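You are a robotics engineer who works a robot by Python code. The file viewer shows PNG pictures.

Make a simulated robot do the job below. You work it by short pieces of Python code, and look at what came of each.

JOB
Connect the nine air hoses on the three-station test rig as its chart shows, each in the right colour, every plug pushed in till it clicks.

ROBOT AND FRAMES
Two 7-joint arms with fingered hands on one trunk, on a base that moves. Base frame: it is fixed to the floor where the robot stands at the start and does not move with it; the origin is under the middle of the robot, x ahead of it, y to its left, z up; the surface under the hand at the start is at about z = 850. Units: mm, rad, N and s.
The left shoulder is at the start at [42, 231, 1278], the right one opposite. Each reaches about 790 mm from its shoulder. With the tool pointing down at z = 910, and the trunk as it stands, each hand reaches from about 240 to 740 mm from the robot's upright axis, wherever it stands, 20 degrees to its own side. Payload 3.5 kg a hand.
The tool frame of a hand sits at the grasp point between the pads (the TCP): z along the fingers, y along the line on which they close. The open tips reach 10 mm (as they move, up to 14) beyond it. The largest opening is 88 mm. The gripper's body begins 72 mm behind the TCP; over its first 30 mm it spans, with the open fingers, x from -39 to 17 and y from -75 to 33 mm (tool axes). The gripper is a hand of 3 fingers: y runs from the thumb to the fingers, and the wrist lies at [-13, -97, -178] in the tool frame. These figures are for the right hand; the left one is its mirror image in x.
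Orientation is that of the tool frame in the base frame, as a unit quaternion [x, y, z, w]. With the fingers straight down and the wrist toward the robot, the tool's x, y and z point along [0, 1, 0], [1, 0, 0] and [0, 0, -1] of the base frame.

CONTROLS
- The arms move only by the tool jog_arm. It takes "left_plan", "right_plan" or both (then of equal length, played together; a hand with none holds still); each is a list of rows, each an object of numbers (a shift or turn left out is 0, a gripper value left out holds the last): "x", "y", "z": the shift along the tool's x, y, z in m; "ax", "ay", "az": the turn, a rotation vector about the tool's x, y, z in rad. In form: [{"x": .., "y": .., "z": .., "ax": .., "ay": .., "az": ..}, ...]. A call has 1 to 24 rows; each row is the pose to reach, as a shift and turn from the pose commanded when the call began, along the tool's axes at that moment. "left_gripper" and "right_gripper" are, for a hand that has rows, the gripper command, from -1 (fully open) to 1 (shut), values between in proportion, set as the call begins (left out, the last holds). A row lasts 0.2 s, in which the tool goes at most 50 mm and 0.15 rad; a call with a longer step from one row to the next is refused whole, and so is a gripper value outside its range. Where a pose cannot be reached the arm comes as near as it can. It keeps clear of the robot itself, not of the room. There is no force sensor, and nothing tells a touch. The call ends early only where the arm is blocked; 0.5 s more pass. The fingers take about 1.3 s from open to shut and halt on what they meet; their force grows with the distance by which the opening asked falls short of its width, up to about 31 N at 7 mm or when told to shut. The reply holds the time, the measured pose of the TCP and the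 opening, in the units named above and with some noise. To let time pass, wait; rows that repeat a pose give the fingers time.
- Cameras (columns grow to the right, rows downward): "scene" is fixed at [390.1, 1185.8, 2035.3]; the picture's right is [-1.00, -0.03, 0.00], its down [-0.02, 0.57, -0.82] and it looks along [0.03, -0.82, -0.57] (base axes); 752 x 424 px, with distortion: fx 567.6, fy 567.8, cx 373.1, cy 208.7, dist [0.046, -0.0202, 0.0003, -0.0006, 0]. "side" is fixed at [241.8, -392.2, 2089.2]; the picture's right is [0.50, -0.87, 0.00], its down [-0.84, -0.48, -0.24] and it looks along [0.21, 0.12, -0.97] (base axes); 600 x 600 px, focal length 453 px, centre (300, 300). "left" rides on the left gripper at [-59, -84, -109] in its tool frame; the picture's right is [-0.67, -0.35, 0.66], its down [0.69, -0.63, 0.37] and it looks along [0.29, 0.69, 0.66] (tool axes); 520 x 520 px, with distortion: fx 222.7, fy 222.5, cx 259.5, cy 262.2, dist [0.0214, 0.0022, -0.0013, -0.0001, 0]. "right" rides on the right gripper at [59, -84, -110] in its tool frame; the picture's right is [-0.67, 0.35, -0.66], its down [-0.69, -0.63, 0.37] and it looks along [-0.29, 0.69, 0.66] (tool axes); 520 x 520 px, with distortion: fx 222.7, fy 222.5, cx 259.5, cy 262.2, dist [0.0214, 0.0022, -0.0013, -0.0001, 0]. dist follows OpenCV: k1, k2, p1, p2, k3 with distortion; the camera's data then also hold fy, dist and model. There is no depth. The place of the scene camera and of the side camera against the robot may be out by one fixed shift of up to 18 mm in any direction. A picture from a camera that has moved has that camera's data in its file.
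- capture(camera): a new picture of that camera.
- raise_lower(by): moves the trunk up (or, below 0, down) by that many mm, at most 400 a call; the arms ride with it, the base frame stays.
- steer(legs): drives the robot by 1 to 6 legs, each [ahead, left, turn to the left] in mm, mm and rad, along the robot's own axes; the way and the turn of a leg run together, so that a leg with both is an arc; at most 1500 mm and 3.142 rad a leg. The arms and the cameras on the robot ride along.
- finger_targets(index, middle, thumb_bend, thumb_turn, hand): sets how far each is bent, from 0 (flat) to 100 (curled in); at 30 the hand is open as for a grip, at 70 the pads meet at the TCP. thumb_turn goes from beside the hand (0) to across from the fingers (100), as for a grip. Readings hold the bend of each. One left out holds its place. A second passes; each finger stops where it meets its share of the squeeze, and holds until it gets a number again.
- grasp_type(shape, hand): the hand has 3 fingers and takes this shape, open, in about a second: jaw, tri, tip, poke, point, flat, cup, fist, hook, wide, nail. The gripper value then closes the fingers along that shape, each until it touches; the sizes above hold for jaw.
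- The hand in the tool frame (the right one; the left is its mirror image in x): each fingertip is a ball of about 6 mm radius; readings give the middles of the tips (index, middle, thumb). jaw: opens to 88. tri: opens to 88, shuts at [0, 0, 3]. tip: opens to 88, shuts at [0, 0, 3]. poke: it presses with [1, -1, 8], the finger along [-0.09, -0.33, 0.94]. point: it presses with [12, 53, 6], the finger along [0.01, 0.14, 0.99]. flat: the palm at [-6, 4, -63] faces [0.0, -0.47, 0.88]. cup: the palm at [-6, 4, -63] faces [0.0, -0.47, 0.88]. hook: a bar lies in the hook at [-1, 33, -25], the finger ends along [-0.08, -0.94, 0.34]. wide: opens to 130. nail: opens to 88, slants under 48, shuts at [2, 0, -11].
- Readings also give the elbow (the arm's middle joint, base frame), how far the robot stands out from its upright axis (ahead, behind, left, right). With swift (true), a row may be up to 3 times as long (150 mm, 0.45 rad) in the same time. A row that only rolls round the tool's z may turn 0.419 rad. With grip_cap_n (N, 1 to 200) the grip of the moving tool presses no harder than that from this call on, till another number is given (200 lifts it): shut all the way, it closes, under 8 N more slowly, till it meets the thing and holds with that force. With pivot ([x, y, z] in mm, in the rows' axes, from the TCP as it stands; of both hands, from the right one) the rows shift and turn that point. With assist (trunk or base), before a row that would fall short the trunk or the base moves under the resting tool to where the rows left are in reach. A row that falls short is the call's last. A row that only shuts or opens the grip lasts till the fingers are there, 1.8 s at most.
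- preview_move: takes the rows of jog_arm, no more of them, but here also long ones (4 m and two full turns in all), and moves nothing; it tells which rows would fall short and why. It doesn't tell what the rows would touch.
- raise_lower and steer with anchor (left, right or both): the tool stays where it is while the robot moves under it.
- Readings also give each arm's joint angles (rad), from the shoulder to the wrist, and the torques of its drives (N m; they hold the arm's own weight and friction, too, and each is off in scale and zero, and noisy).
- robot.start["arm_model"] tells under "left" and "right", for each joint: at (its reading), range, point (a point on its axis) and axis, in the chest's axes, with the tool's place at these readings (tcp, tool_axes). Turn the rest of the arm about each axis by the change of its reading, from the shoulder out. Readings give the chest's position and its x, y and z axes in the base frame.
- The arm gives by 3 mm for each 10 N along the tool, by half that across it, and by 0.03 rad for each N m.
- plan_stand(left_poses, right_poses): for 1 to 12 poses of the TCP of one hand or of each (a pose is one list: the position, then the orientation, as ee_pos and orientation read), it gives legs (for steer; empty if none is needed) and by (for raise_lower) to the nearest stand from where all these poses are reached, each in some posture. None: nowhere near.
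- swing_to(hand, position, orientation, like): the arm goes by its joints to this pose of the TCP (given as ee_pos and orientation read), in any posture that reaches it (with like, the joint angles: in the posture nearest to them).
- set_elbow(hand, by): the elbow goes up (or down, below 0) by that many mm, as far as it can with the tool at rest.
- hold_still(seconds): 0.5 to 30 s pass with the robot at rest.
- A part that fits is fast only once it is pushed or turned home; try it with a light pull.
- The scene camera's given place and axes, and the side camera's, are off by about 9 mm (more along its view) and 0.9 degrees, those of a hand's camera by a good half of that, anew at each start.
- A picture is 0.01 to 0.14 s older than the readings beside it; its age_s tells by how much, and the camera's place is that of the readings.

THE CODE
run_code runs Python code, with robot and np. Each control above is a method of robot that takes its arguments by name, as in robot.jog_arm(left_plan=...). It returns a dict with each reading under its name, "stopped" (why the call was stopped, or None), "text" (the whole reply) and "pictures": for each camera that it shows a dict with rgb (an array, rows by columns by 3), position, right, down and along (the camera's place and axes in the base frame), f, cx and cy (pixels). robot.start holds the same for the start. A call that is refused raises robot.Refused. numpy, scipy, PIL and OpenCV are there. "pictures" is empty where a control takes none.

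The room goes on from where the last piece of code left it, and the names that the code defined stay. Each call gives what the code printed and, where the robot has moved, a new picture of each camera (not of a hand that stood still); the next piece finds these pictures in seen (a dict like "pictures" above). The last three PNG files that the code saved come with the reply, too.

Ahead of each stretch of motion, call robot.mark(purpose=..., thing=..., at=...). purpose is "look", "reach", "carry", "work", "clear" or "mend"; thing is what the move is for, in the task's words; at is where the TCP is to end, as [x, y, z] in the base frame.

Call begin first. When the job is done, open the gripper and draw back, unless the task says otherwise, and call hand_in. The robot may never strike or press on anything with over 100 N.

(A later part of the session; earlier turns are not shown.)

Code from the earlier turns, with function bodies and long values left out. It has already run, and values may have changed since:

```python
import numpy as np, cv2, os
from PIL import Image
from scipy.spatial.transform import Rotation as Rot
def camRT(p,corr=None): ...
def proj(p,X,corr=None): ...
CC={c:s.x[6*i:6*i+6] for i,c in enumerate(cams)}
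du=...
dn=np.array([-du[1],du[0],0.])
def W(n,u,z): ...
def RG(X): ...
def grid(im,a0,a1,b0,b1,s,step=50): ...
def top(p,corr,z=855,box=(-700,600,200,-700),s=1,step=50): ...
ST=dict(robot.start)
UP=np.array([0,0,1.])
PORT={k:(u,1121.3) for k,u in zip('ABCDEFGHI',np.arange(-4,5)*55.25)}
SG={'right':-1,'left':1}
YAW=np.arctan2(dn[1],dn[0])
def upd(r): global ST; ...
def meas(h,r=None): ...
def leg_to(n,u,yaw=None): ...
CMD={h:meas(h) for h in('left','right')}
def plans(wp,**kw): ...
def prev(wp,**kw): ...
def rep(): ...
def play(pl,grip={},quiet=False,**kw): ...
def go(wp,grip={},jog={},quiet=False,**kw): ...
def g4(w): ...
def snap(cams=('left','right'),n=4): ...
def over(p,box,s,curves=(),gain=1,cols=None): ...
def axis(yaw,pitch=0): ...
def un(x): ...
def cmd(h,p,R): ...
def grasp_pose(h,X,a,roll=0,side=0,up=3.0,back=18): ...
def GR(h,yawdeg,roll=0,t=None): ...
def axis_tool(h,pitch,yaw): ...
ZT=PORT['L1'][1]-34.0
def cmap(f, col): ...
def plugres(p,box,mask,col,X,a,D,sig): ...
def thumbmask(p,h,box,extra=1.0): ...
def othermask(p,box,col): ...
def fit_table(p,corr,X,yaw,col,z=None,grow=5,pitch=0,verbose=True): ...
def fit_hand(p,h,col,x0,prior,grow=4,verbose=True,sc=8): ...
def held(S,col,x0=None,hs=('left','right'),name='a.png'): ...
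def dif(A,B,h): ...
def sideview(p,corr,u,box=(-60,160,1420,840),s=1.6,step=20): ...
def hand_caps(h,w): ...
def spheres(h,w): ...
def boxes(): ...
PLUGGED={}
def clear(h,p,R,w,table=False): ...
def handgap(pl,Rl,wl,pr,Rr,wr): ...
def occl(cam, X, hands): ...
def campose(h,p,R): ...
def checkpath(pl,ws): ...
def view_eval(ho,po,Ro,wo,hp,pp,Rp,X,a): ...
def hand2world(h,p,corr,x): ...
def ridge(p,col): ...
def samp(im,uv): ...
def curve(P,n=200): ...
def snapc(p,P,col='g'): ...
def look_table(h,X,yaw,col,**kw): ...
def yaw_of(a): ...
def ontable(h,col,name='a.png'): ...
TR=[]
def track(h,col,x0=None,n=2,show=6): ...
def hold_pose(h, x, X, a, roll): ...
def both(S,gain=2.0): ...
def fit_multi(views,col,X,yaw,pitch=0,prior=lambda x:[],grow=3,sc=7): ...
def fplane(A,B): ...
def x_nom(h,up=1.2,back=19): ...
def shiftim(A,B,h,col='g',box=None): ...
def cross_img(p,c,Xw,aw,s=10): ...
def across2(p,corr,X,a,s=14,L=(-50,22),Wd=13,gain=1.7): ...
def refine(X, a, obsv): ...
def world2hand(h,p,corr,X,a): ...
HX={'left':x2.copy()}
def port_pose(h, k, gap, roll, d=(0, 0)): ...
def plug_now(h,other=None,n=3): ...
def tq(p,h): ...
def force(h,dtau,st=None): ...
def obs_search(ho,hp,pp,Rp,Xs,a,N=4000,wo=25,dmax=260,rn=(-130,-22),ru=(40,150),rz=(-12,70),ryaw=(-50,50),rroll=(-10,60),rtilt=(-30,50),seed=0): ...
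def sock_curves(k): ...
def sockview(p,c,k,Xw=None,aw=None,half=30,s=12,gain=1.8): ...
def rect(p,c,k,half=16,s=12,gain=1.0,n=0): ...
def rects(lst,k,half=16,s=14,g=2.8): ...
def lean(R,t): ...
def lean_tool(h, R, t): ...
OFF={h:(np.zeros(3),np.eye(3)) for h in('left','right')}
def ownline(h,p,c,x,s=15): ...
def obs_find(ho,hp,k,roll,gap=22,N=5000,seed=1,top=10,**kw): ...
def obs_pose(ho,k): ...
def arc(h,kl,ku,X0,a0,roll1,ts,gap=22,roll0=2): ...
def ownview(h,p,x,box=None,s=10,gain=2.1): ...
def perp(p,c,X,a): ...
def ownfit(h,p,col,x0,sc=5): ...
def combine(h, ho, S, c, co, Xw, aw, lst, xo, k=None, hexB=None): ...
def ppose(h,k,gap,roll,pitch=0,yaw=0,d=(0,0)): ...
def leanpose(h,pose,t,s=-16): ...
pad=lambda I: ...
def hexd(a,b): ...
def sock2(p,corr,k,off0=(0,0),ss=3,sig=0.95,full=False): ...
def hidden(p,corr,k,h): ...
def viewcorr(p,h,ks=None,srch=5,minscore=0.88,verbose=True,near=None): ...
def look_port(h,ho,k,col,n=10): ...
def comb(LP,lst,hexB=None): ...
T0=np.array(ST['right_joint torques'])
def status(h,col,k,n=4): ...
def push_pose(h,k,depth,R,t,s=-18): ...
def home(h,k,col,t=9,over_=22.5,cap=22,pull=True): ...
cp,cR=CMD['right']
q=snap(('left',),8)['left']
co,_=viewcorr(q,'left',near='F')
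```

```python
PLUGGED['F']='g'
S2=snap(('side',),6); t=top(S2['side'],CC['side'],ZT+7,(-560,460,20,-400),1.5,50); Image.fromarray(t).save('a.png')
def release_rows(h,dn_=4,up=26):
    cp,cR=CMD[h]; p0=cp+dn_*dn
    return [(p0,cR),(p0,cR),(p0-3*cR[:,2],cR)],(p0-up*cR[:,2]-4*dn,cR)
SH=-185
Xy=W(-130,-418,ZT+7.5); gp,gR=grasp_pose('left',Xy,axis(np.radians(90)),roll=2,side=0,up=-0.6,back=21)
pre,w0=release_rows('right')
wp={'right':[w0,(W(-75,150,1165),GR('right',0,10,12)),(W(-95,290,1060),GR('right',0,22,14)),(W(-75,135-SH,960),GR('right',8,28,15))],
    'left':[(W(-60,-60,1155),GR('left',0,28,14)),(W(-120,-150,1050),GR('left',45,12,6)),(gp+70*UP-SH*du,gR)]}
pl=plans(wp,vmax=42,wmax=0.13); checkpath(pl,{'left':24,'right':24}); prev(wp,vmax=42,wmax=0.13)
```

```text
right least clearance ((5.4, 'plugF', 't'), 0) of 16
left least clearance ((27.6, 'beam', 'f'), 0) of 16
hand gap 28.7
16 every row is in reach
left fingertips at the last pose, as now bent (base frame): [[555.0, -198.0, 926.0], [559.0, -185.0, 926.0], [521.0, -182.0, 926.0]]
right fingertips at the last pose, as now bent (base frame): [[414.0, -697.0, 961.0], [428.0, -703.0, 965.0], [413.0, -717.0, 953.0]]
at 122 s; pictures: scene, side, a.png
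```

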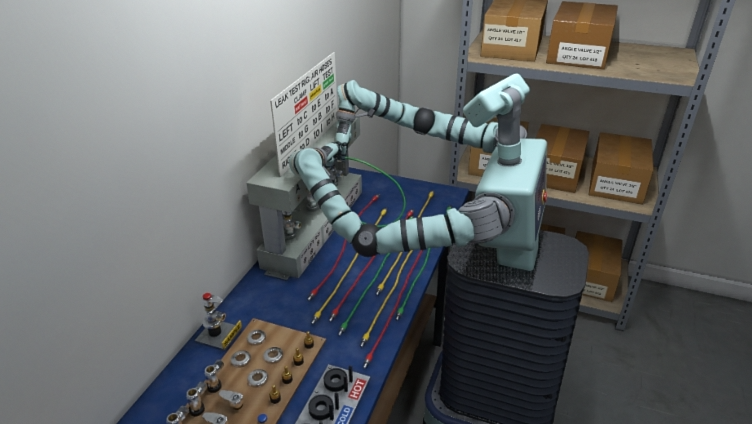

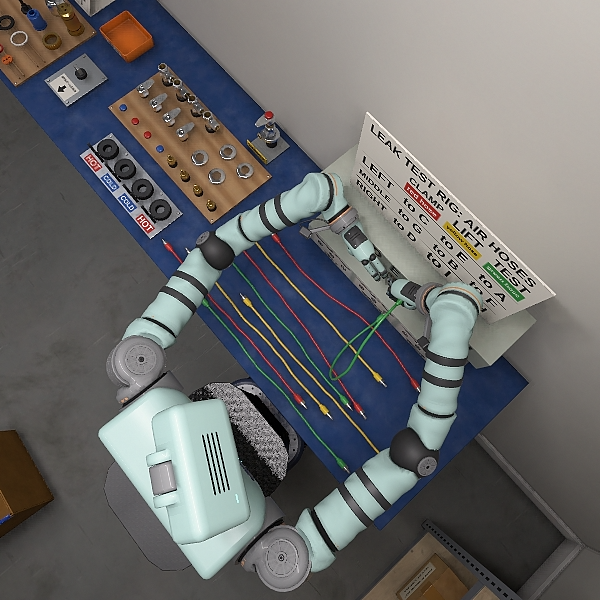

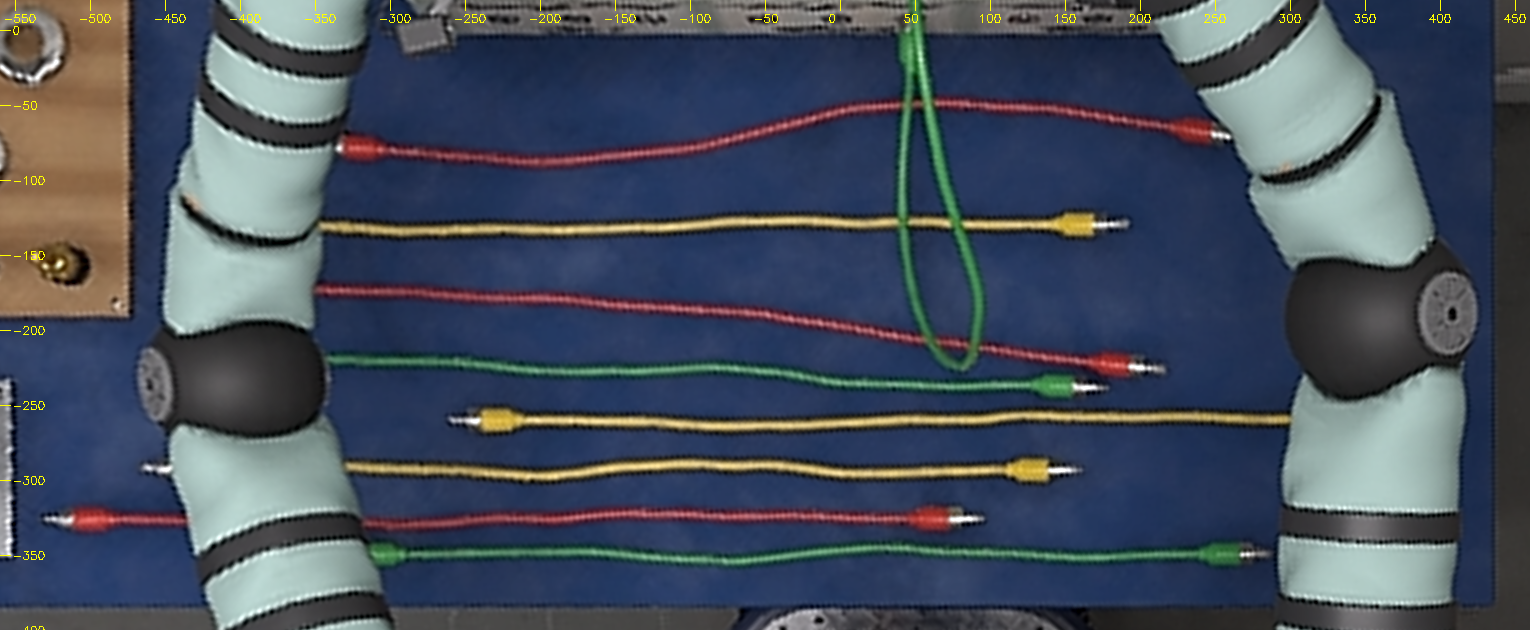

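```python
robot.mark(purpose='clear',thing='green hose plug in port F',at=[float(v) for v in w0[0]])
r=play({'right':pre+[w0]},{'right':g4(24)},quiet=True)
wp['right']=wp['right'][1:]
robot.mark(purpose='reach',thing='yellow hose, first plug',at=[float(v) for v in gp])
r=go(wp,{'left':g4(21.5)},vmax=42,wmax=0.13,quiet=True)
def step_to(u,n=-609,anchor=None):
    kw={'anchor':anchor} if anchor else {}
    r=upd(robot.steer(legs=[leg_to(n,u)],**kw))
    for h in('left','right'): CMD[h]=meas(h); OFF[h]=(np.zeros(3),np.eye(3))
    x_,y_,th=ST['robot x, y, heading']; print('base',RG(np.array([x_,y_,0])).round(1),round(th-YAW,4),'L',RG(CMD['left'][0]).round(),'R',RG(CMD['right'][0]).round())
step_to(-150)
r=go({'left':[(gp+28*UP,gR)]},vmax=25,wmax=0.08)
f,p,c,im=look_table('left',Xy,np.radians(90),'y'); Image.fromarray(im).save('a.png')
```

```text
base [-607.5 -151.3    0. ] 0.0011 L [-127. -401.  929.] R [-71. 132. 960.]
left nuz [-129.4 -398.4  886.1] err [ 0.6 -1.4 -1.1] rot(mrad) [2. 1. 3.] w 22.0 q [0.73, 1.19, -0.74, 2.196, 1.094, -1.529, 1.581] elbow [-403. -644. 1060.]
right nuz [-70.6 132.5 960.3] err [-0.   0.5 -0.2] rot(mrad) [0. 0. 0.] w 24.3 q [0.752, 0.827, -0.042, 1.216, 2.602, -2.002, -0.853] elbow [-360.  277. 1006.]
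clock 130.9 chest [-593.6 -154.8 1150.8]
left sock {'L1': 0.97} shift [ 0.23 -0.09  0.37] [ 0.31 -0.39 -0.53] res 0.0
left actual [-129.62 -399.33  887.97] off [ 0.36 -2.33  0.75] [ 1.4  -0.91  2.38]
plug [-129.63 -422.08] yaw deg 88.5 rms 1.87
at 131 s; pictures: scene, right, left, side, a.png
```

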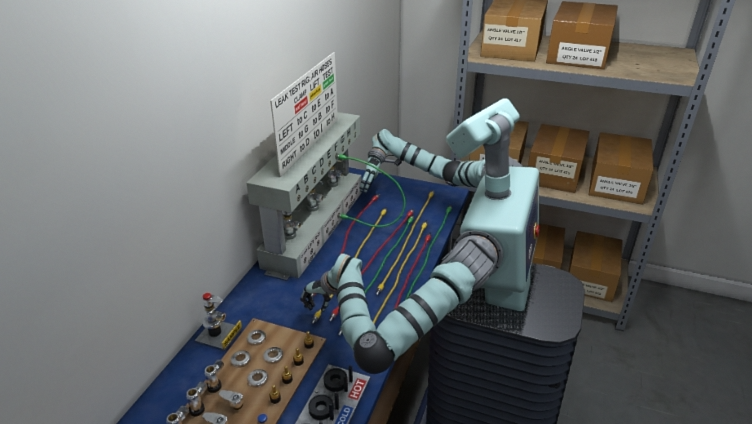

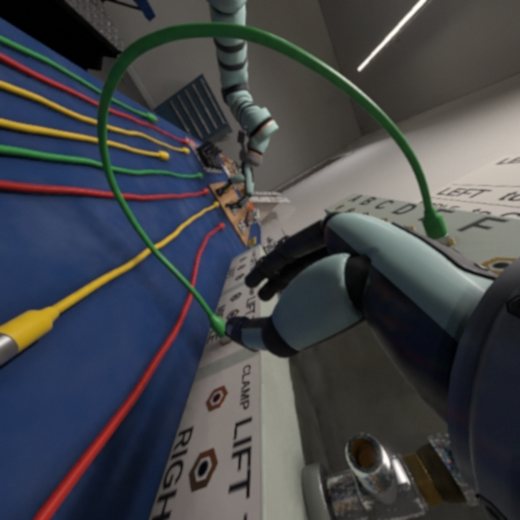

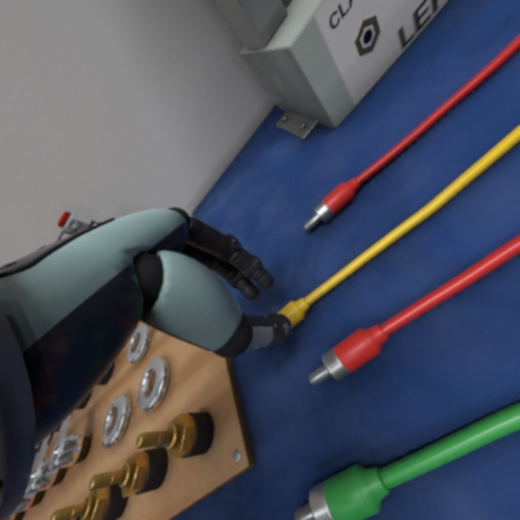

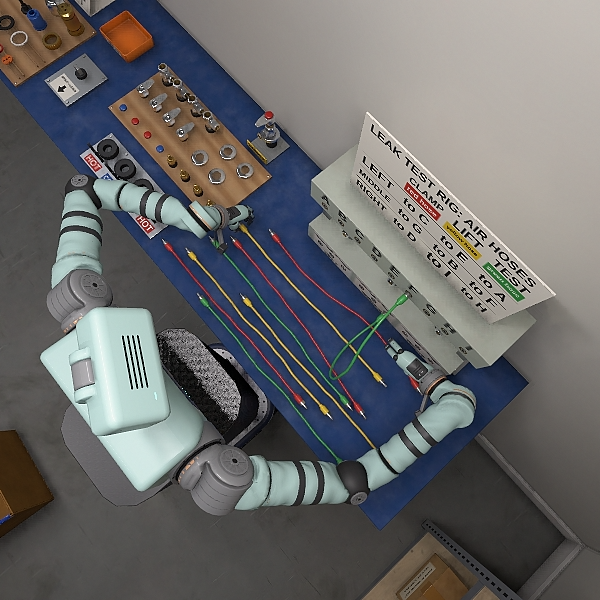

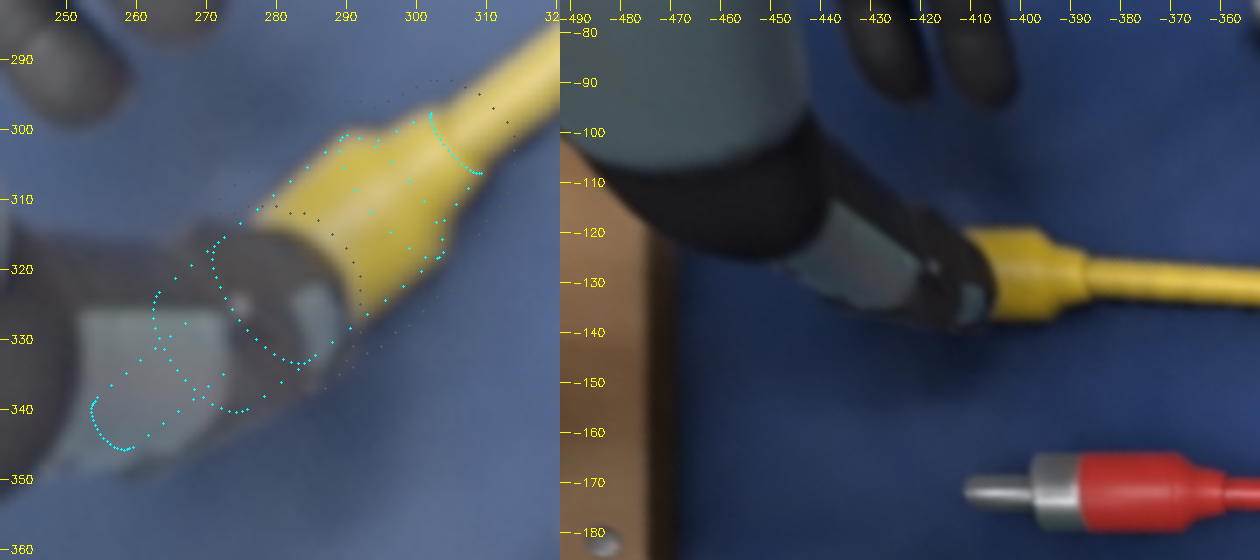

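```python
def pick(h,col,X,a,k,back=20.5,up=-1.3,lift=None):
    gp,gR=grasp_pose(h,X,a,roll=2,side=0,up=up,back=back)
    go({h:[cmd(h,gp+12*UP,gR),cmd(h,gp,gR)]},vmax=12,wmax=0.06,quiet=True)
    x,p=ontable(h,col,'a.png'); print('tips',ST[h+'_fingertips'])
    if abs(x[1]-18*np.sin(x[4]))>3.6 or abs(abs(x[0])-back)>3.5: print('NOT CLOSED'); return None
    TR.clear(); cp,cR=CMD[h]; play({h:[(cp,cR)]},{h:g4(5)},quiet=True,grip_cap_n=14)
    x,p=track(h,col,x,show=3); return x
xa=pick('left','y',f[0],f[1],'M2')
if xa is not None:
    cp,cR=CMD['left']; robot.mark(purpose='carry',thing='yellow hose, first plug, to MIDDLE LIFT port',at=[float(v) for v in W(-60,0,886)])
    r=go({'left':[(cp+30*UP+6*du,cR)]},vmax=10,wmax=0.05); xb,pb_=track('left','y',xa,show=3)
```

```text
no sockets
left actual [-130.27 -400.08  860.26] off [ 0.21 -0.82  2.48] [-0.71 -4.52 -2.06]
left shoulder [20.43  0.39  1.3 ] pitch,yaw [2.19 3.55] +- [1.26 0.93] at s=-18 [ 2.48 -0.73  0.62] rms 0.7
tips [[-4.9, 15.8, 2.9], [8.6, 16.9, 2.4], [0.2, -17.0, 2.0]]
t 133.6 w 10.8 [[-5.9, 9.4, 2.6], [9.8, 11.6, 3.2], [0.7, -11.2, 1.7]]
left shoulder [22.53 -0.43  0.19] pitch,yaw [-2.65 -0.26] +- [0.97 0.68] at s=-18 [ 4.55 -0.34  1.02] rms 0.59
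left nuz [-128.6 -395.   890.4] err [ 1.9 -1.8  2.6] rot(mrad) [-1. -1. -3.] w 10.8 q [0.733, 1.189, -0.735, 2.192, 1.101, -1.506, 1.541] elbow [-402. -649. 1065.]
right nuz [-71.1 131.8 961.6] err [-0.5 -0.2  1.1] rot(mrad) [0. 0. 0.] w 24.3 q [0.752, 0.827, -0.042, 1.216, 2.604, -2.002, -0.853] elbow [-360.  277. 1006.]
clock 135.0 chest [-593.6 -154.8 1150.8]
t 135.0 w 10.8 [[-5.0, 11.0, 3.1], [8.6, 11.3, 3.2], [0.7, -11.2, 1.7]]
left shoulder [22.73  0.25  0.94] pitch,yaw [-3.31 -0.29] +- [1.01 0.77] at s=-18 [4.76 0.34 1.98] rms 0.65
at 135 s; pictures: scene, left, side, a.png, t.png
```

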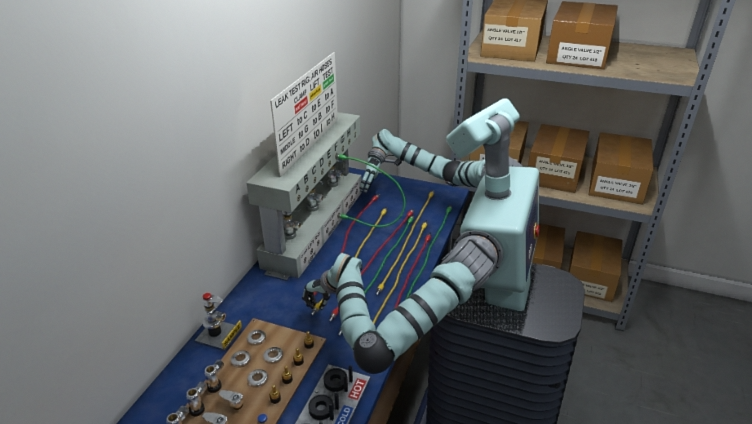

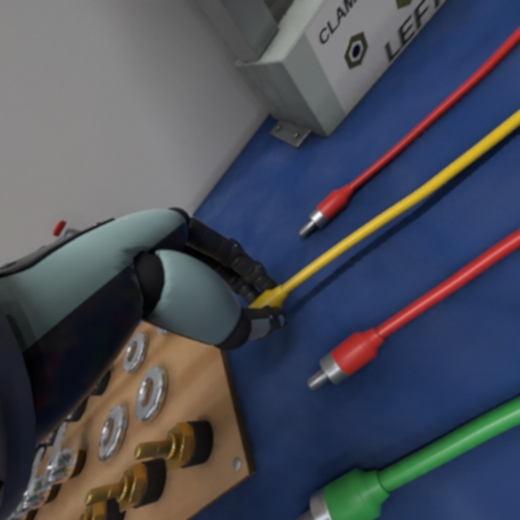

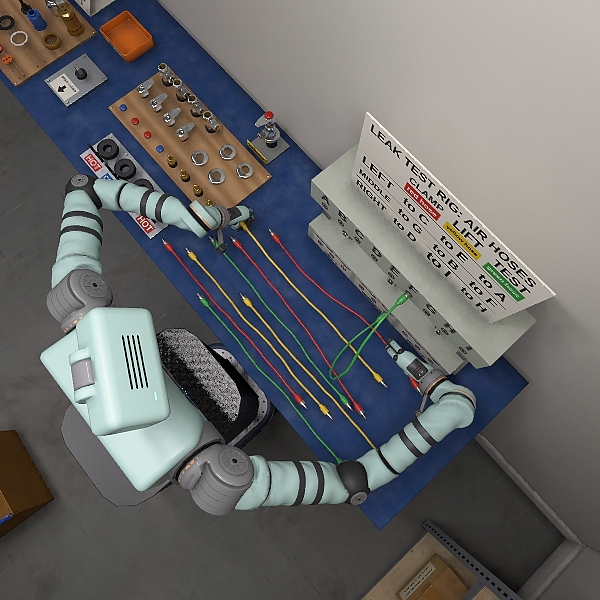

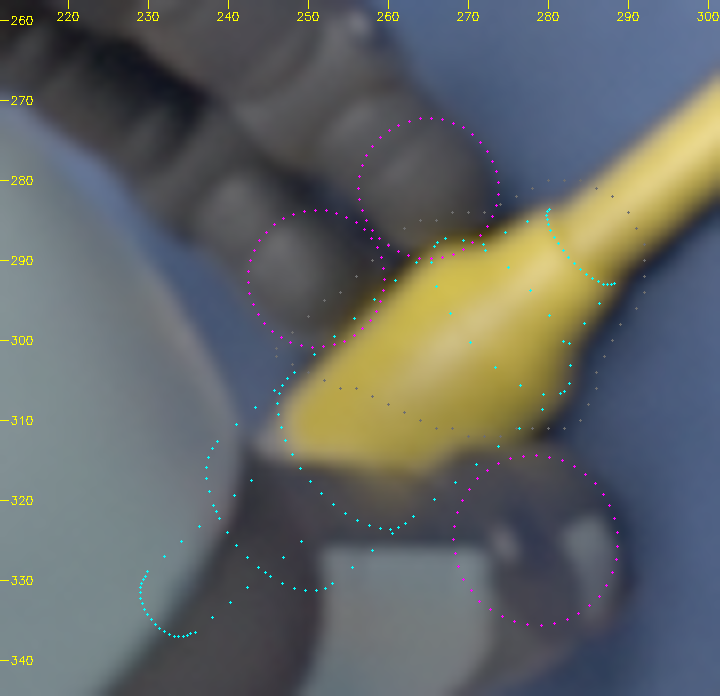

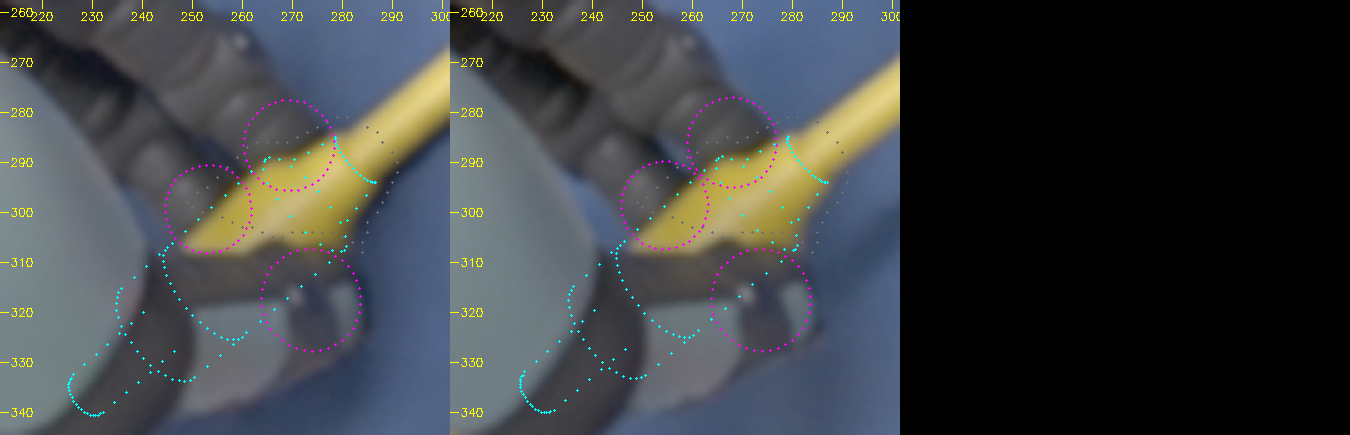

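```python
from scipy.optimize import minimize
def elastica(A,ta,B,tb,L=520,Lg=140,N=26,init=None):
    # rig coordinates; leaves A along ta, arrives at B along tb
    l=L/N; A=np.array(A,float);B=np.array(B,float);ta=np.array(ta,float);tb=np.array(tb,float)
    if init is None:
        t=np.linspace(0,1,N+1)[:,None]; P=(1-t)**3*A+3*t*(1-t)**2*(A+ta*L*0.55)+3*t*t*(1-t)*(B-tb*L*0.55)+t**3*B; D=np.diff(P,axis=0); init=D/np.linalg.norm(D,axis=1,keepdims=True)
    def E(v):
        v=v.reshape(-1,3); nv=np.linalg.norm(v,axis=1,keepdims=True); T=v/nv; P=A+np.cumsum(T*l,0)
        TT=np.vstack([ta,T,tb]); d=np.diff(TT,axis=0); w=np.r_[2,np.ones(N-1),2][:,None]
        pen=np.maximum(ZT+3-P[:,2],0); gP=np.zeros_like(P); gP[:,2]=l/Lg**3-2*2e-4*pen; gP[-1]+=2*2e-3*(P[-1]-B)
        e=0.5*(w*d*d).sum()/l+l/Lg**3*(P[:,2]-ZT).sum()+2e-3*((P[-1]-B)**2).sum()+2e-4*(pen**2).sum()
        gT=(w*d)[:-1]/l-(w*d)[1:]/l+l*np.cumsum(gP[::-1],0)[::-1]; g=(gT-T*(gT*T).sum(1,keepdims=True))/nv
        return e*1000,g.ravel()*1000
    s=minimize(E,init.ravel(),jac=True,method='L-BFGS-B',options=dict(maxiter=3000)); T=s.x.reshape(-1,3); T/=np.linalg.norm(T,axis=1,keepdims=True)
    return np.vstack([A,A+np.cumsum(T*l,0)])
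def loop(kl,ku,**kw): return elastica((-36,*PORT[kl]),(-1,0,0),(-36,*PORT[ku]),(1,0,0),**kw)
S=snap(('right','scene'),3); cr,_=viewcorr(S['right'],'right')
cs=[];cs2=[]
for Lg in(140,200,300):
    Q=loop('M3','F',Lg=Lg); print(Lg,Q[:,0].min().round(),Q[:,2].min().round()); cs.append(proj(S['right'],W(*Q.T),cr)); cs2.append(proj(S['scene'],W(*Q.T),CC['scene']))
cl_=[(255,0,0),(0,255,255),(255,255,0)]
A=over(S['right'],(60,0,480,360),2,cs,1.2,cl_); B=over(S['scene'],(325,140,425,230),8,cs2,1.2,cl_)
Image.fromarray(np.hstack([A,B])).save('a.png')
```

```text
right sock {'M1': 0.98, 'R1': 0.98, 'R2': 0.98} shift [ 0.85 -2.06 -0.71] [-1.25 -0.34 -0.05] res 0.2
140 -232.0 878.0
200 -234.0 885.0
300 -235.0 886.0
at 135 s; pictures: a.png
```

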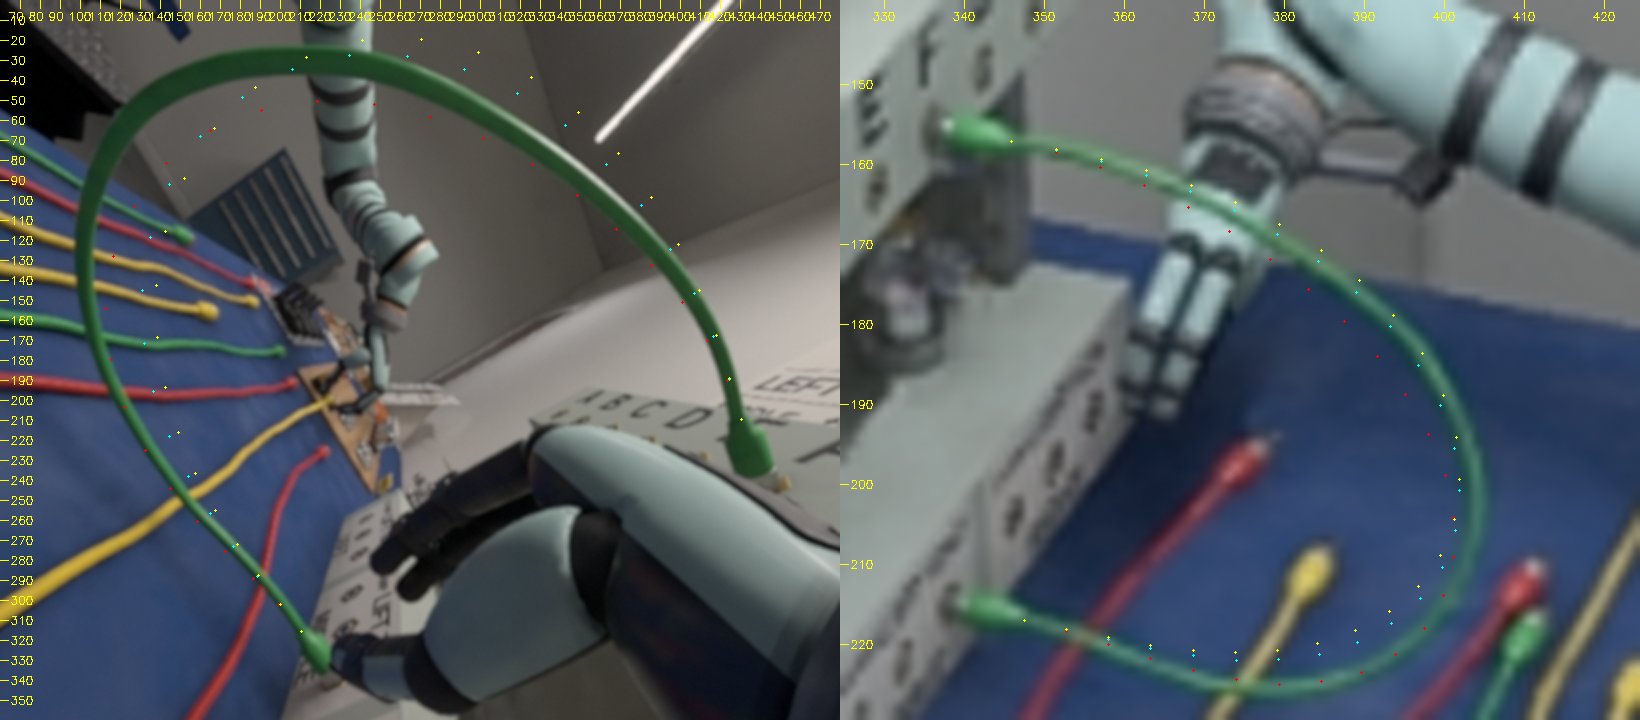

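```python
def dense(Q,k=3):
    t=np.arange(len(Q)); return np.stack([np.interp(np.linspace(0,len(Q)-1,k*len(Q)),t,Q[:,i]) for i in range(3)],1)
LOOPS={'M3F':dense(loop('M3','F',L=542,Lg=160))}
def loopclear(h,p,R,w=24):
    P,r,K=spheres(h,w); Q=RG(p+P@R.T); out=[]
    for nm,L in LOOPS.items():
        d=np.linalg.norm(Q[:,None]-L[None],axis=2).min(1)-r-3; i=d.argmin(); out.append((round(float(d[i])),nm,str(K[i])))
    return sorted(out)
def armclear(h):
    p,R=meas(h); wr=RG(p+R@np.array([13*SG[h],-97,-178.])); el=RG(ST[h+'_elbow']); P=wr+np.linspace(0,1,15)[:,None]*(el-wr)
    return sorted((round(float(np.linalg.norm(P[:,None]-L[None],axis=2).min()-48)),nm) for nm,L in LOOPS.items())[:2]
def chk(pl,ws={'left':24,'right':24}):
    checkpath(pl,ws)
    for h in pl: print(h,'loops',min((loopclear(h,p,R,ws[h])[0],i) for i,(p,R) in enumerate(pl[h])))
def plugocc(tc,pts):
    out=99.
    for k in PLUGGED:
        for n_ in(-5,-15,-25):
            P=W(n_,*PORT[k])
            for x in pts:
                d=x-tc; L=np.linalg.norm(d); d=d/L; t=np.clip((P-tc)@d,0,L); out=min(out,np.linalg.norm(tc+t*d-P)-7.5)
    return out
HX['left']=np.r_[22.7,0.0,1.3,np.radians(-2),np.radians(0)]
o=obs_find('right','left','M2',12,gap=14,N=4000,top=0,rn=(-60,-22),ru=(70,135),rz=(15,70),ryaw=(-5,30),rroll=(5,40),rtilt=(0,28),dmax=290)
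k=0
for sc_,x,sn,os_,e in o:
    po,Ro=W(*x[:3]),GR('right',*x[3:]); tc=campose('right',po,Ro)[1]; lc=loopclear('right',po,Ro)[0]; pc=plugocc(tc,[W(-14,*PORT['M2']),W(0,*PORT['M2'])])
    if lc[0]>12 and pc>5:
        print(round(sc_),x,sn,os_,e,lc,round(pc)); k+=1
        if k>7: break
```

```text
241 [-23.  74. 942.  -3.  24.  10.] 0.96 12.9 {'oc': array([11.4,  6. ,  1.4, -3. , -2.2,  3.3]), 'uv': array([211., 283.]), 'd': 235, 'elev': 29, 'behind': 22, 'clr': (14.2, 'beam', 'w'), 'gap': 30} (52, 'M3F', 'f') 18
243 [-22.  73. 929.  11.  24.  24.] 0.9 9.3 {'oc': array([13.1,  7.8,  3.7, -1.9, -2.3,  3.3]), 'uv': array([218., 280.]), 'd': 227, 'elev': 21, 'behind': 21, 'clr': (11.6, 'base', 'f'), 'gap': 28} (38, 'M3F', 'f') 11
244 [-26.  75. 942.   4.  19.  18.] 0.95 9.6 {'oc': array([11.3,  5.9,  1.4, -2.9, -2. ,  3.5]), 'uv': array([217., 279.]), 'd': 237, 'elev': 28, 'behind': 23, 'clr': (16.9, 'beam', 'w'), 'gap': 31} (49, 'M3F', 'f') 18
244 [-24.  73. 940.  -4.  36.  10.] 0.91 15.2 {'oc': array([11.8,  6.7,  2.7, -2.7, -1.7,  3.8]), 'uv': array([198., 297.]), 'd': 230, 'elev': 22, 'behind': 24, 'clr': (18.3, 'base', 'f'), 'gap': 31} (48, 'M3F', 't') 12
245 [-30.  74. 942.   9.  14.  23.] 0.96 6.7 {'oc': array([10.9,  5.6,  1.1, -3.1, -1.8,  3.7]), 'uv': array([223., 279.]), 'd': 237, 'elev': 28, 'behind': 23, 'clr': (20.4, 'base', 't'), 'gap': 29} (47, 'M3F', 'f') 18
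245 [-28.  75. 942.  -3.  23.  17.] 0.95 14.3 {'oc': array([ 9.5,  4.3,  0.2, -4.1, -1. ,  4.4]), 'uv': array([209., 277.]), 'd': 234, 'elev': 27, 'behind': 27, 'clr': (19.2, 'base', 'f'), 'gap': 30} (51, 'M3F', 'f') 17
246 [-40.  71. 924.  11.  15.  24.] 0.93 4.2 {'oc': array([ 4.9,  4.9,  1.5, -3.5, -1.2,  4.3]), 'uv': array([240., 288.]), 'd': 232, 'elev': 23, 'behind': 26, 'clr': (27.6, 'plugM3', 'f'), 'gap': 24} (30, 'M3F', 'f') 14
246 [-27.  71. 923.   1.  30.  22.] 0.88 10.6 {'oc': array([10.8,  6.1,  2.1, -3.2, -0.9,  4.5]), 'uv': array([215., 279.]), 'd': 222, 'elev': 18, 'behind': 28, 'clr': (12.0, 'base', 'f'), 'gap': 25} (33, 'M3F', 'f') 9
at 135 s; pictures: none, as the robot has not moved
```

```python
def HP(h,n,u,z,yaw,roll,pitch=0): return hold_pose(h,HX[h],W(n,u,z),axis(np.radians(yaw),np.radians(pitch)),roll)
OFF['left']=(np.zeros(3),np.eye(3))
Wl=[HP('left',-108,-385,895,65,3),HP('left',-85,-300,896,38,6),HP('left',-66,-200,893,18,9),HP('left',-50,-90,888,6,11),ppose('left','M2',14,12,2)]
po,Ro=W(-28,76,934),GR('right',8,22,20)
pl=plans({'left':Wl,'right':[(po,Ro)]},vmax=22,wmax=0.08); chk(pl,{'left':10,'right':24}); prev({'left':Wl,'right':[(po,Ro)]},vmax=22,wmax=0.08)
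r=go({'left':Wl[:3]},vmax=22,wmax=0.08); xc,pc_=track('left','y',xb,show=3)
```

```text
left least clearance ((22.1, 'plugM3', 'f'), 26) of 27
right least clearance ((17.6, 'base', 'f'), 26) of 27
hand gap 31.8
left loops ((27, 'M3F', 'f'), 26)
right loops ((42, 'M3F', 'f'), 26)
27 every row is in reach
left fingertips at the last pose, as now bent (base frame): [[536.0, -422.0, 887.0], [549.0, -426.0, 887.0], [548.0, -403.0, 883.0]]
right fingertips at the last pose, as now bent (base frame): [[541.0, -474.0, 936.0], [555.0, -479.0, 941.0], [538.0, -510.0, 925.0]]
left nuz [ -87.4 -194.   894.4] err [ 0.3 -0.7 -0.7] rot(mrad) [ 4. -1.  2.] w 11.3 q [1.052, 0.747, -0.862, 1.632, 1.763, -1.107, -0.086] elbow [-299. -534. 1036.]
right nuz [-71.1 132.3 961.4] err [-0.5  0.4  0.9] rot(mrad) [0. 0. 0.] w 24.3 q [0.75, 0.827, -0.04, 1.22, 2.604, -2.0, -0.852] elbow [-359.  278. 1003.]
clock 139.0 chest [-593.4 -153.6 1150.6]
t 139.0 w 11.3 [[-6.2, 10.5, 2.4], [9.1, 10.9, 1.8], [0.7, -12.2, 2.3]]
left shoulder [22.37 -0.41 -0.96] pitch,yaw [-6.13 -1.04] +- [0.98 0.71] at s=-18 [ 4.48 -0.09  0.96] rms 0.85
at 139 s; pictures: scene, left, side, t.png
```

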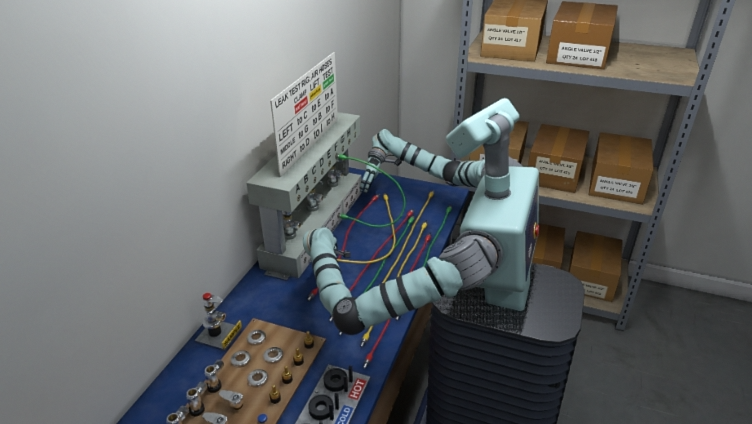

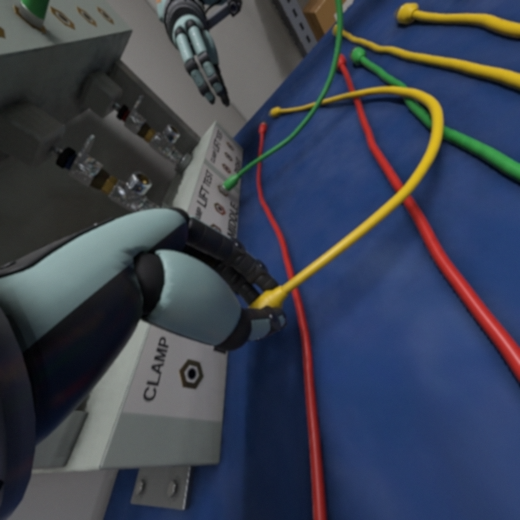

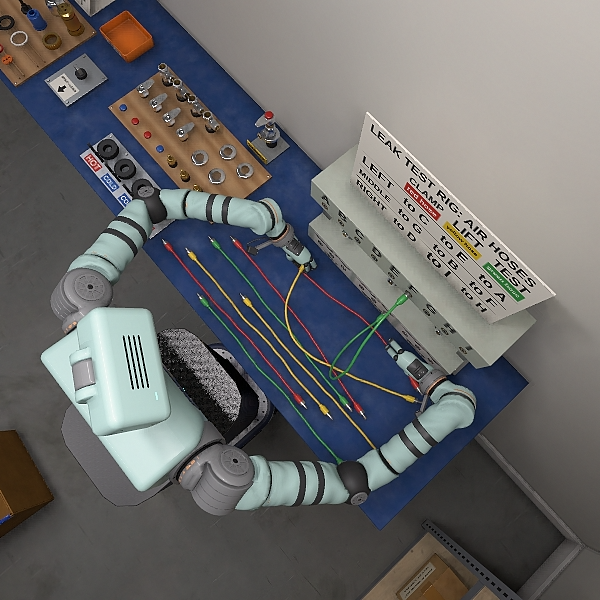

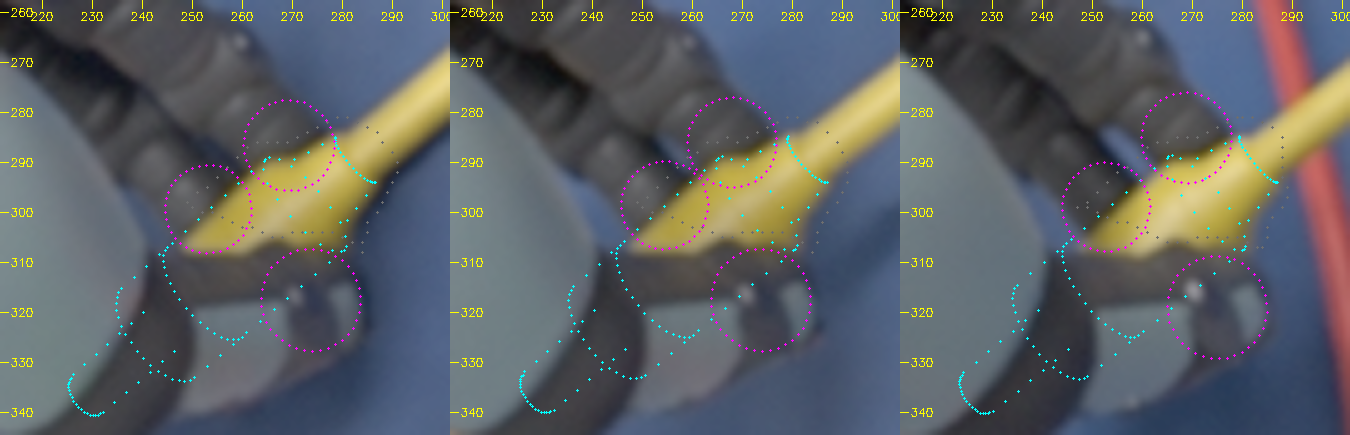

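```python
HX['left']=np.r_[22.5,-0.3,0.3,np.radians(-3),np.radians(0)]
r=go({'left':[Wl[3],ppose('left','M2',16,12,2)],'right':[(po,Ro)]},vmax=20,wmax=0.07)
LP=look_port('left','right','M2','y'); print(armclear('left'),armclear('right'))
```

```text
left nuz [-51.9  -2.3 888.3] err [ 1.5 -2.3  1.8] rot(mrad) [-1.  1.  3.] w 10.5 q [1.363, 0.087, -0.827, 0.742, 1.958, -1.215, -0.642] elbow [-257. -321. 1056.]
right nuz [-27.2  76.9 935. ] err [0.8 0.9 1. ] rot(mrad) [ 5. -4.  2.] w 24.3 q [0.817, 0.675, -0.073, 1.225, 2.279, -1.827, -0.956] elbow [-338.  237.  991.]
clock 142.5 chest [-591.7 -152.5 1151.5]
left sock {'M1': 0.98} shift [ 0.04 -0.09 -0.01] [-0.09 -0.   -0.01] res 0.0
right sock {'B': 0.98, 'C': 0.96, 'D': 0.95, 'E': 0.95, 'M2': 0.97, 'R1': 0.97} shift [ 0.36 -1.48  0.18] [-0.29  1.69  0.2 ] res 0.7
left actual [-52.4   -2.41 887.94] off [ 1.08 -2.4   1.42] [2.45 2.19 2.65]
tip [-14.92  -2.5  887.82] port (np.float64(0.0), np.float64(886.321680376255)) axis [-0.1  2.1]
left shoulder [22.77 -0.3   1.86] pitch,yaw [ 1.53 -0.11] +- [0.5  0.17] at s=-18 [ 4.78 -0.27  1.38] rms 0.81
own-perp change at tip -1.65 e [-0.03  0.67  0.74] cross e [ 0.03  0.44 -0.9 ]
[(158, 'M3F')] [(134, 'M3F')]
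at 143 s; pictures: scene, right, left, side, a.png
```

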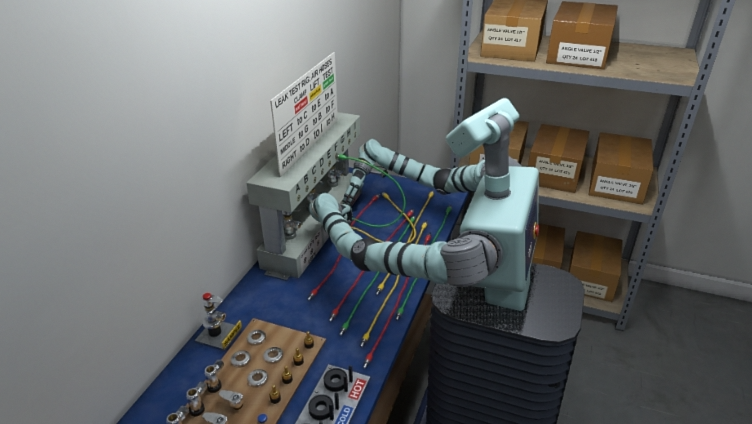

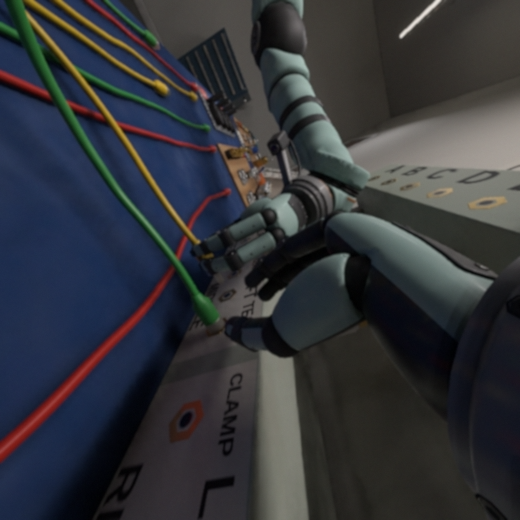

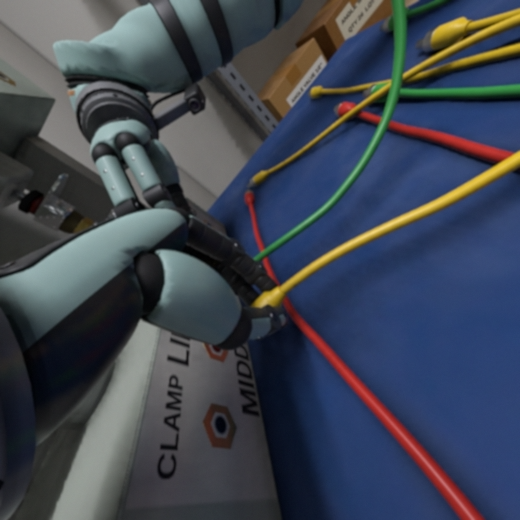

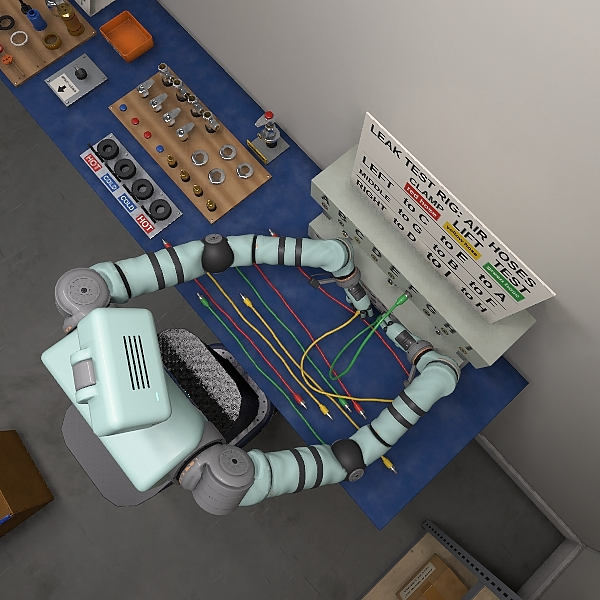

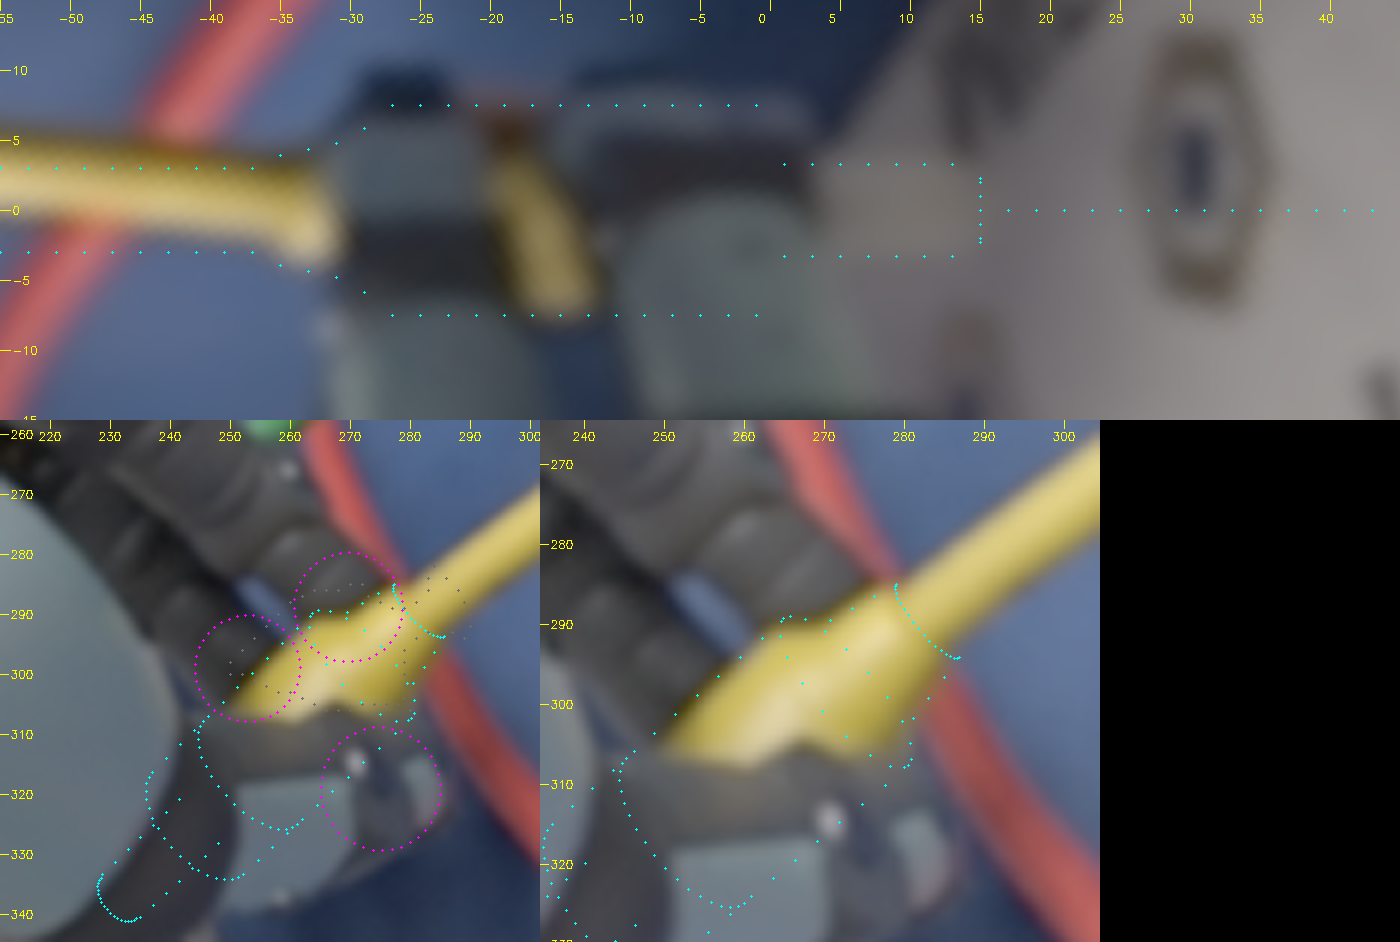

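```python
def strip(p,corr,X,a,s=14,L=(-55,45),Wd=15):
    R,t=camRT(p,corr); e=np.cross(a,t-X); e/=np.linalg.norm(e)
    A,B=np.meshgrid(np.arange(L[0],L[1],1/s),np.arange(Wd,-Wd,-1/s)); uv=proj(p,X+A[...,None]*a+B[...,None]*e,corr).astype(np.float32)
    return cv2.remap(p['rgbf'],uv[...,0],uv[...,1],cv2.INTER_CUBIC)
def pinview(p,co,X,a,s=20,L=(-2,22),Wd=10):
    im=strip(p,co,X,a,s,L,Wd); core=im[int((Wd-7)*s):int((Wd+7)*s),int((6-L[0])*s):int((17-L[0])*s)]
    l=im.mean(2,keepdims=True); lc=core.mean(2); ch=im-l; cc=(core-core.mean(2,keepdims=True)).reshape(-1,3)
    lo,hi=np.percentile(lc,[2,98]); o=40+170*(l-lo)/(hi-lo+1)+(ch-cc.mean(0))*min(25/(cc.std(0).mean()+.1),20)
    return grid(np.clip(o,0,255).astype(np.uint8),L[0],L[1],Wd,-Wd,s,2)
q=snap(('right',),24)['right']
Image.fromarray(np.hstack([pinview(LP['S']['right'],LP['co'],LP['X'],LP['a']),pinview(q,LP['co'],LP['X'],LP['a'])])).save('a.png')
```

```text
at 143 s; pictures: a.png
```

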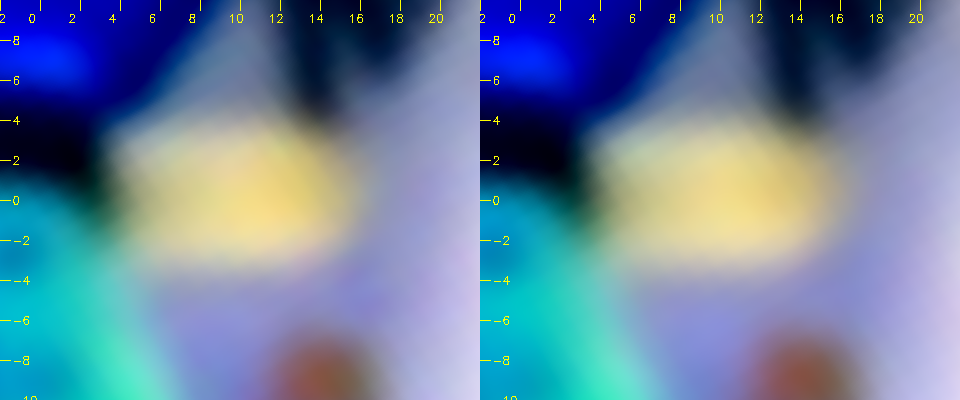

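```python
def enter(LP,X2,a2,col,pitch=2,depth=5,bias=(0,0),turn=True):
    global T0
    h,k=LP['h'],LP['k']; T0=np.array(ST[h+'_joint torques']); pa,Ra=CMD[h][0]+OFF[h][0],OFF[h][1]@CMD[h][1]
    at=axis(0,np.radians(pitch)); v=np.cross(a2,at); ang=np.linalg.norm(v)
    Rn=Rot.from_rotvec(v*max(0,1-np.radians(1.5)/ang)).as_matrix()@Ra if turn else Ra
    q=HX[h][:3]+15*axis_tool(h,*HX[h][3:]); u,z=PORT[k]; n0=RG(X2+15*a2)[0]
    P=lambda n:cmd(h,W(n,u+bias[0],z+bias[1])-Rn@q,Rn)
    print('turn',np.degrees(Rot.from_matrix(Rn@Ra.T).magnitude()).round(1),'clear',clear(h,*P(depth),9)[:2])
    robot.mark(purpose='work',thing=NAME[col]+' hose plug into port '+PN(k),at=[float(v) for v in P(15)[0]])
    go({h:[P(min(-5,n0*0.45)),P(depth)]},vmax=4,wmax=0.03,quiet=True)
    return status(h,col,k)
NAME={'r':'red','y':'yellow','g':'green'}
PN=lambda k:k if len(k)==1 else {'L':'LEFT','M':'MIDDLE','R':'RIGHT'}[k[0]]+' '+['CLAMP','LIFT','TEST'][int(k[1])-1]
def side(ho,k,depth=15,n=8):
    q=snap((ho,),n)[ho]; co,_=viewcorr(q,ho,near=k,verbose=False); Image.fromarray(across2(q,co,W(depth-15,*PORT[k]),dn,s=14,L=(-58,28),Wd=14)).save('a.png'); return q,co
X2,a2=comb(LP,[(-36,0.4),(-17,0.0),(10,0.3)])
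x,p,c=enter(LP,X2,a2,'y'); q,co=side('right','M2',5)
```

```text
own offs [[-29.53, 0.52], [-10.08, -0.44], [9.02, -1.39]] HX [22.52 -1.15  0.74] [-2.3 -3. ] tip [-14.91  -3.97 886.88] axis [-2.9  0.8]
turn 1.7 clear [(7.6, 'lever-170', 'w'), (13.4, 'base', 'f')]
left shoulder [18.11 -1.13 -5.87] pitch,yaw [-14.38  -3.03] +- [0.47 0.17] at s=-18 [ 0.7  -0.18 -1.41] rms 0.71
hand pushes (n,u,z) [ 6.19 -0.13 -0.37] res [-0.19 -0.01 -3.99  2.13  0.03 -0.07 -0.1 ]
TCP [-33.2   1.3 885.5] lag [-0.6  0.8 -1.5] depth 0.8 tip [ -1.3 894.3] w 10.5 [[-3.1, 9.1, 2.4], [9.1, 10.1, 1.7], [-2.3, -10.0, 2.1]]
at 148 s; pictures: scene, left, side, t.png, a.png
```

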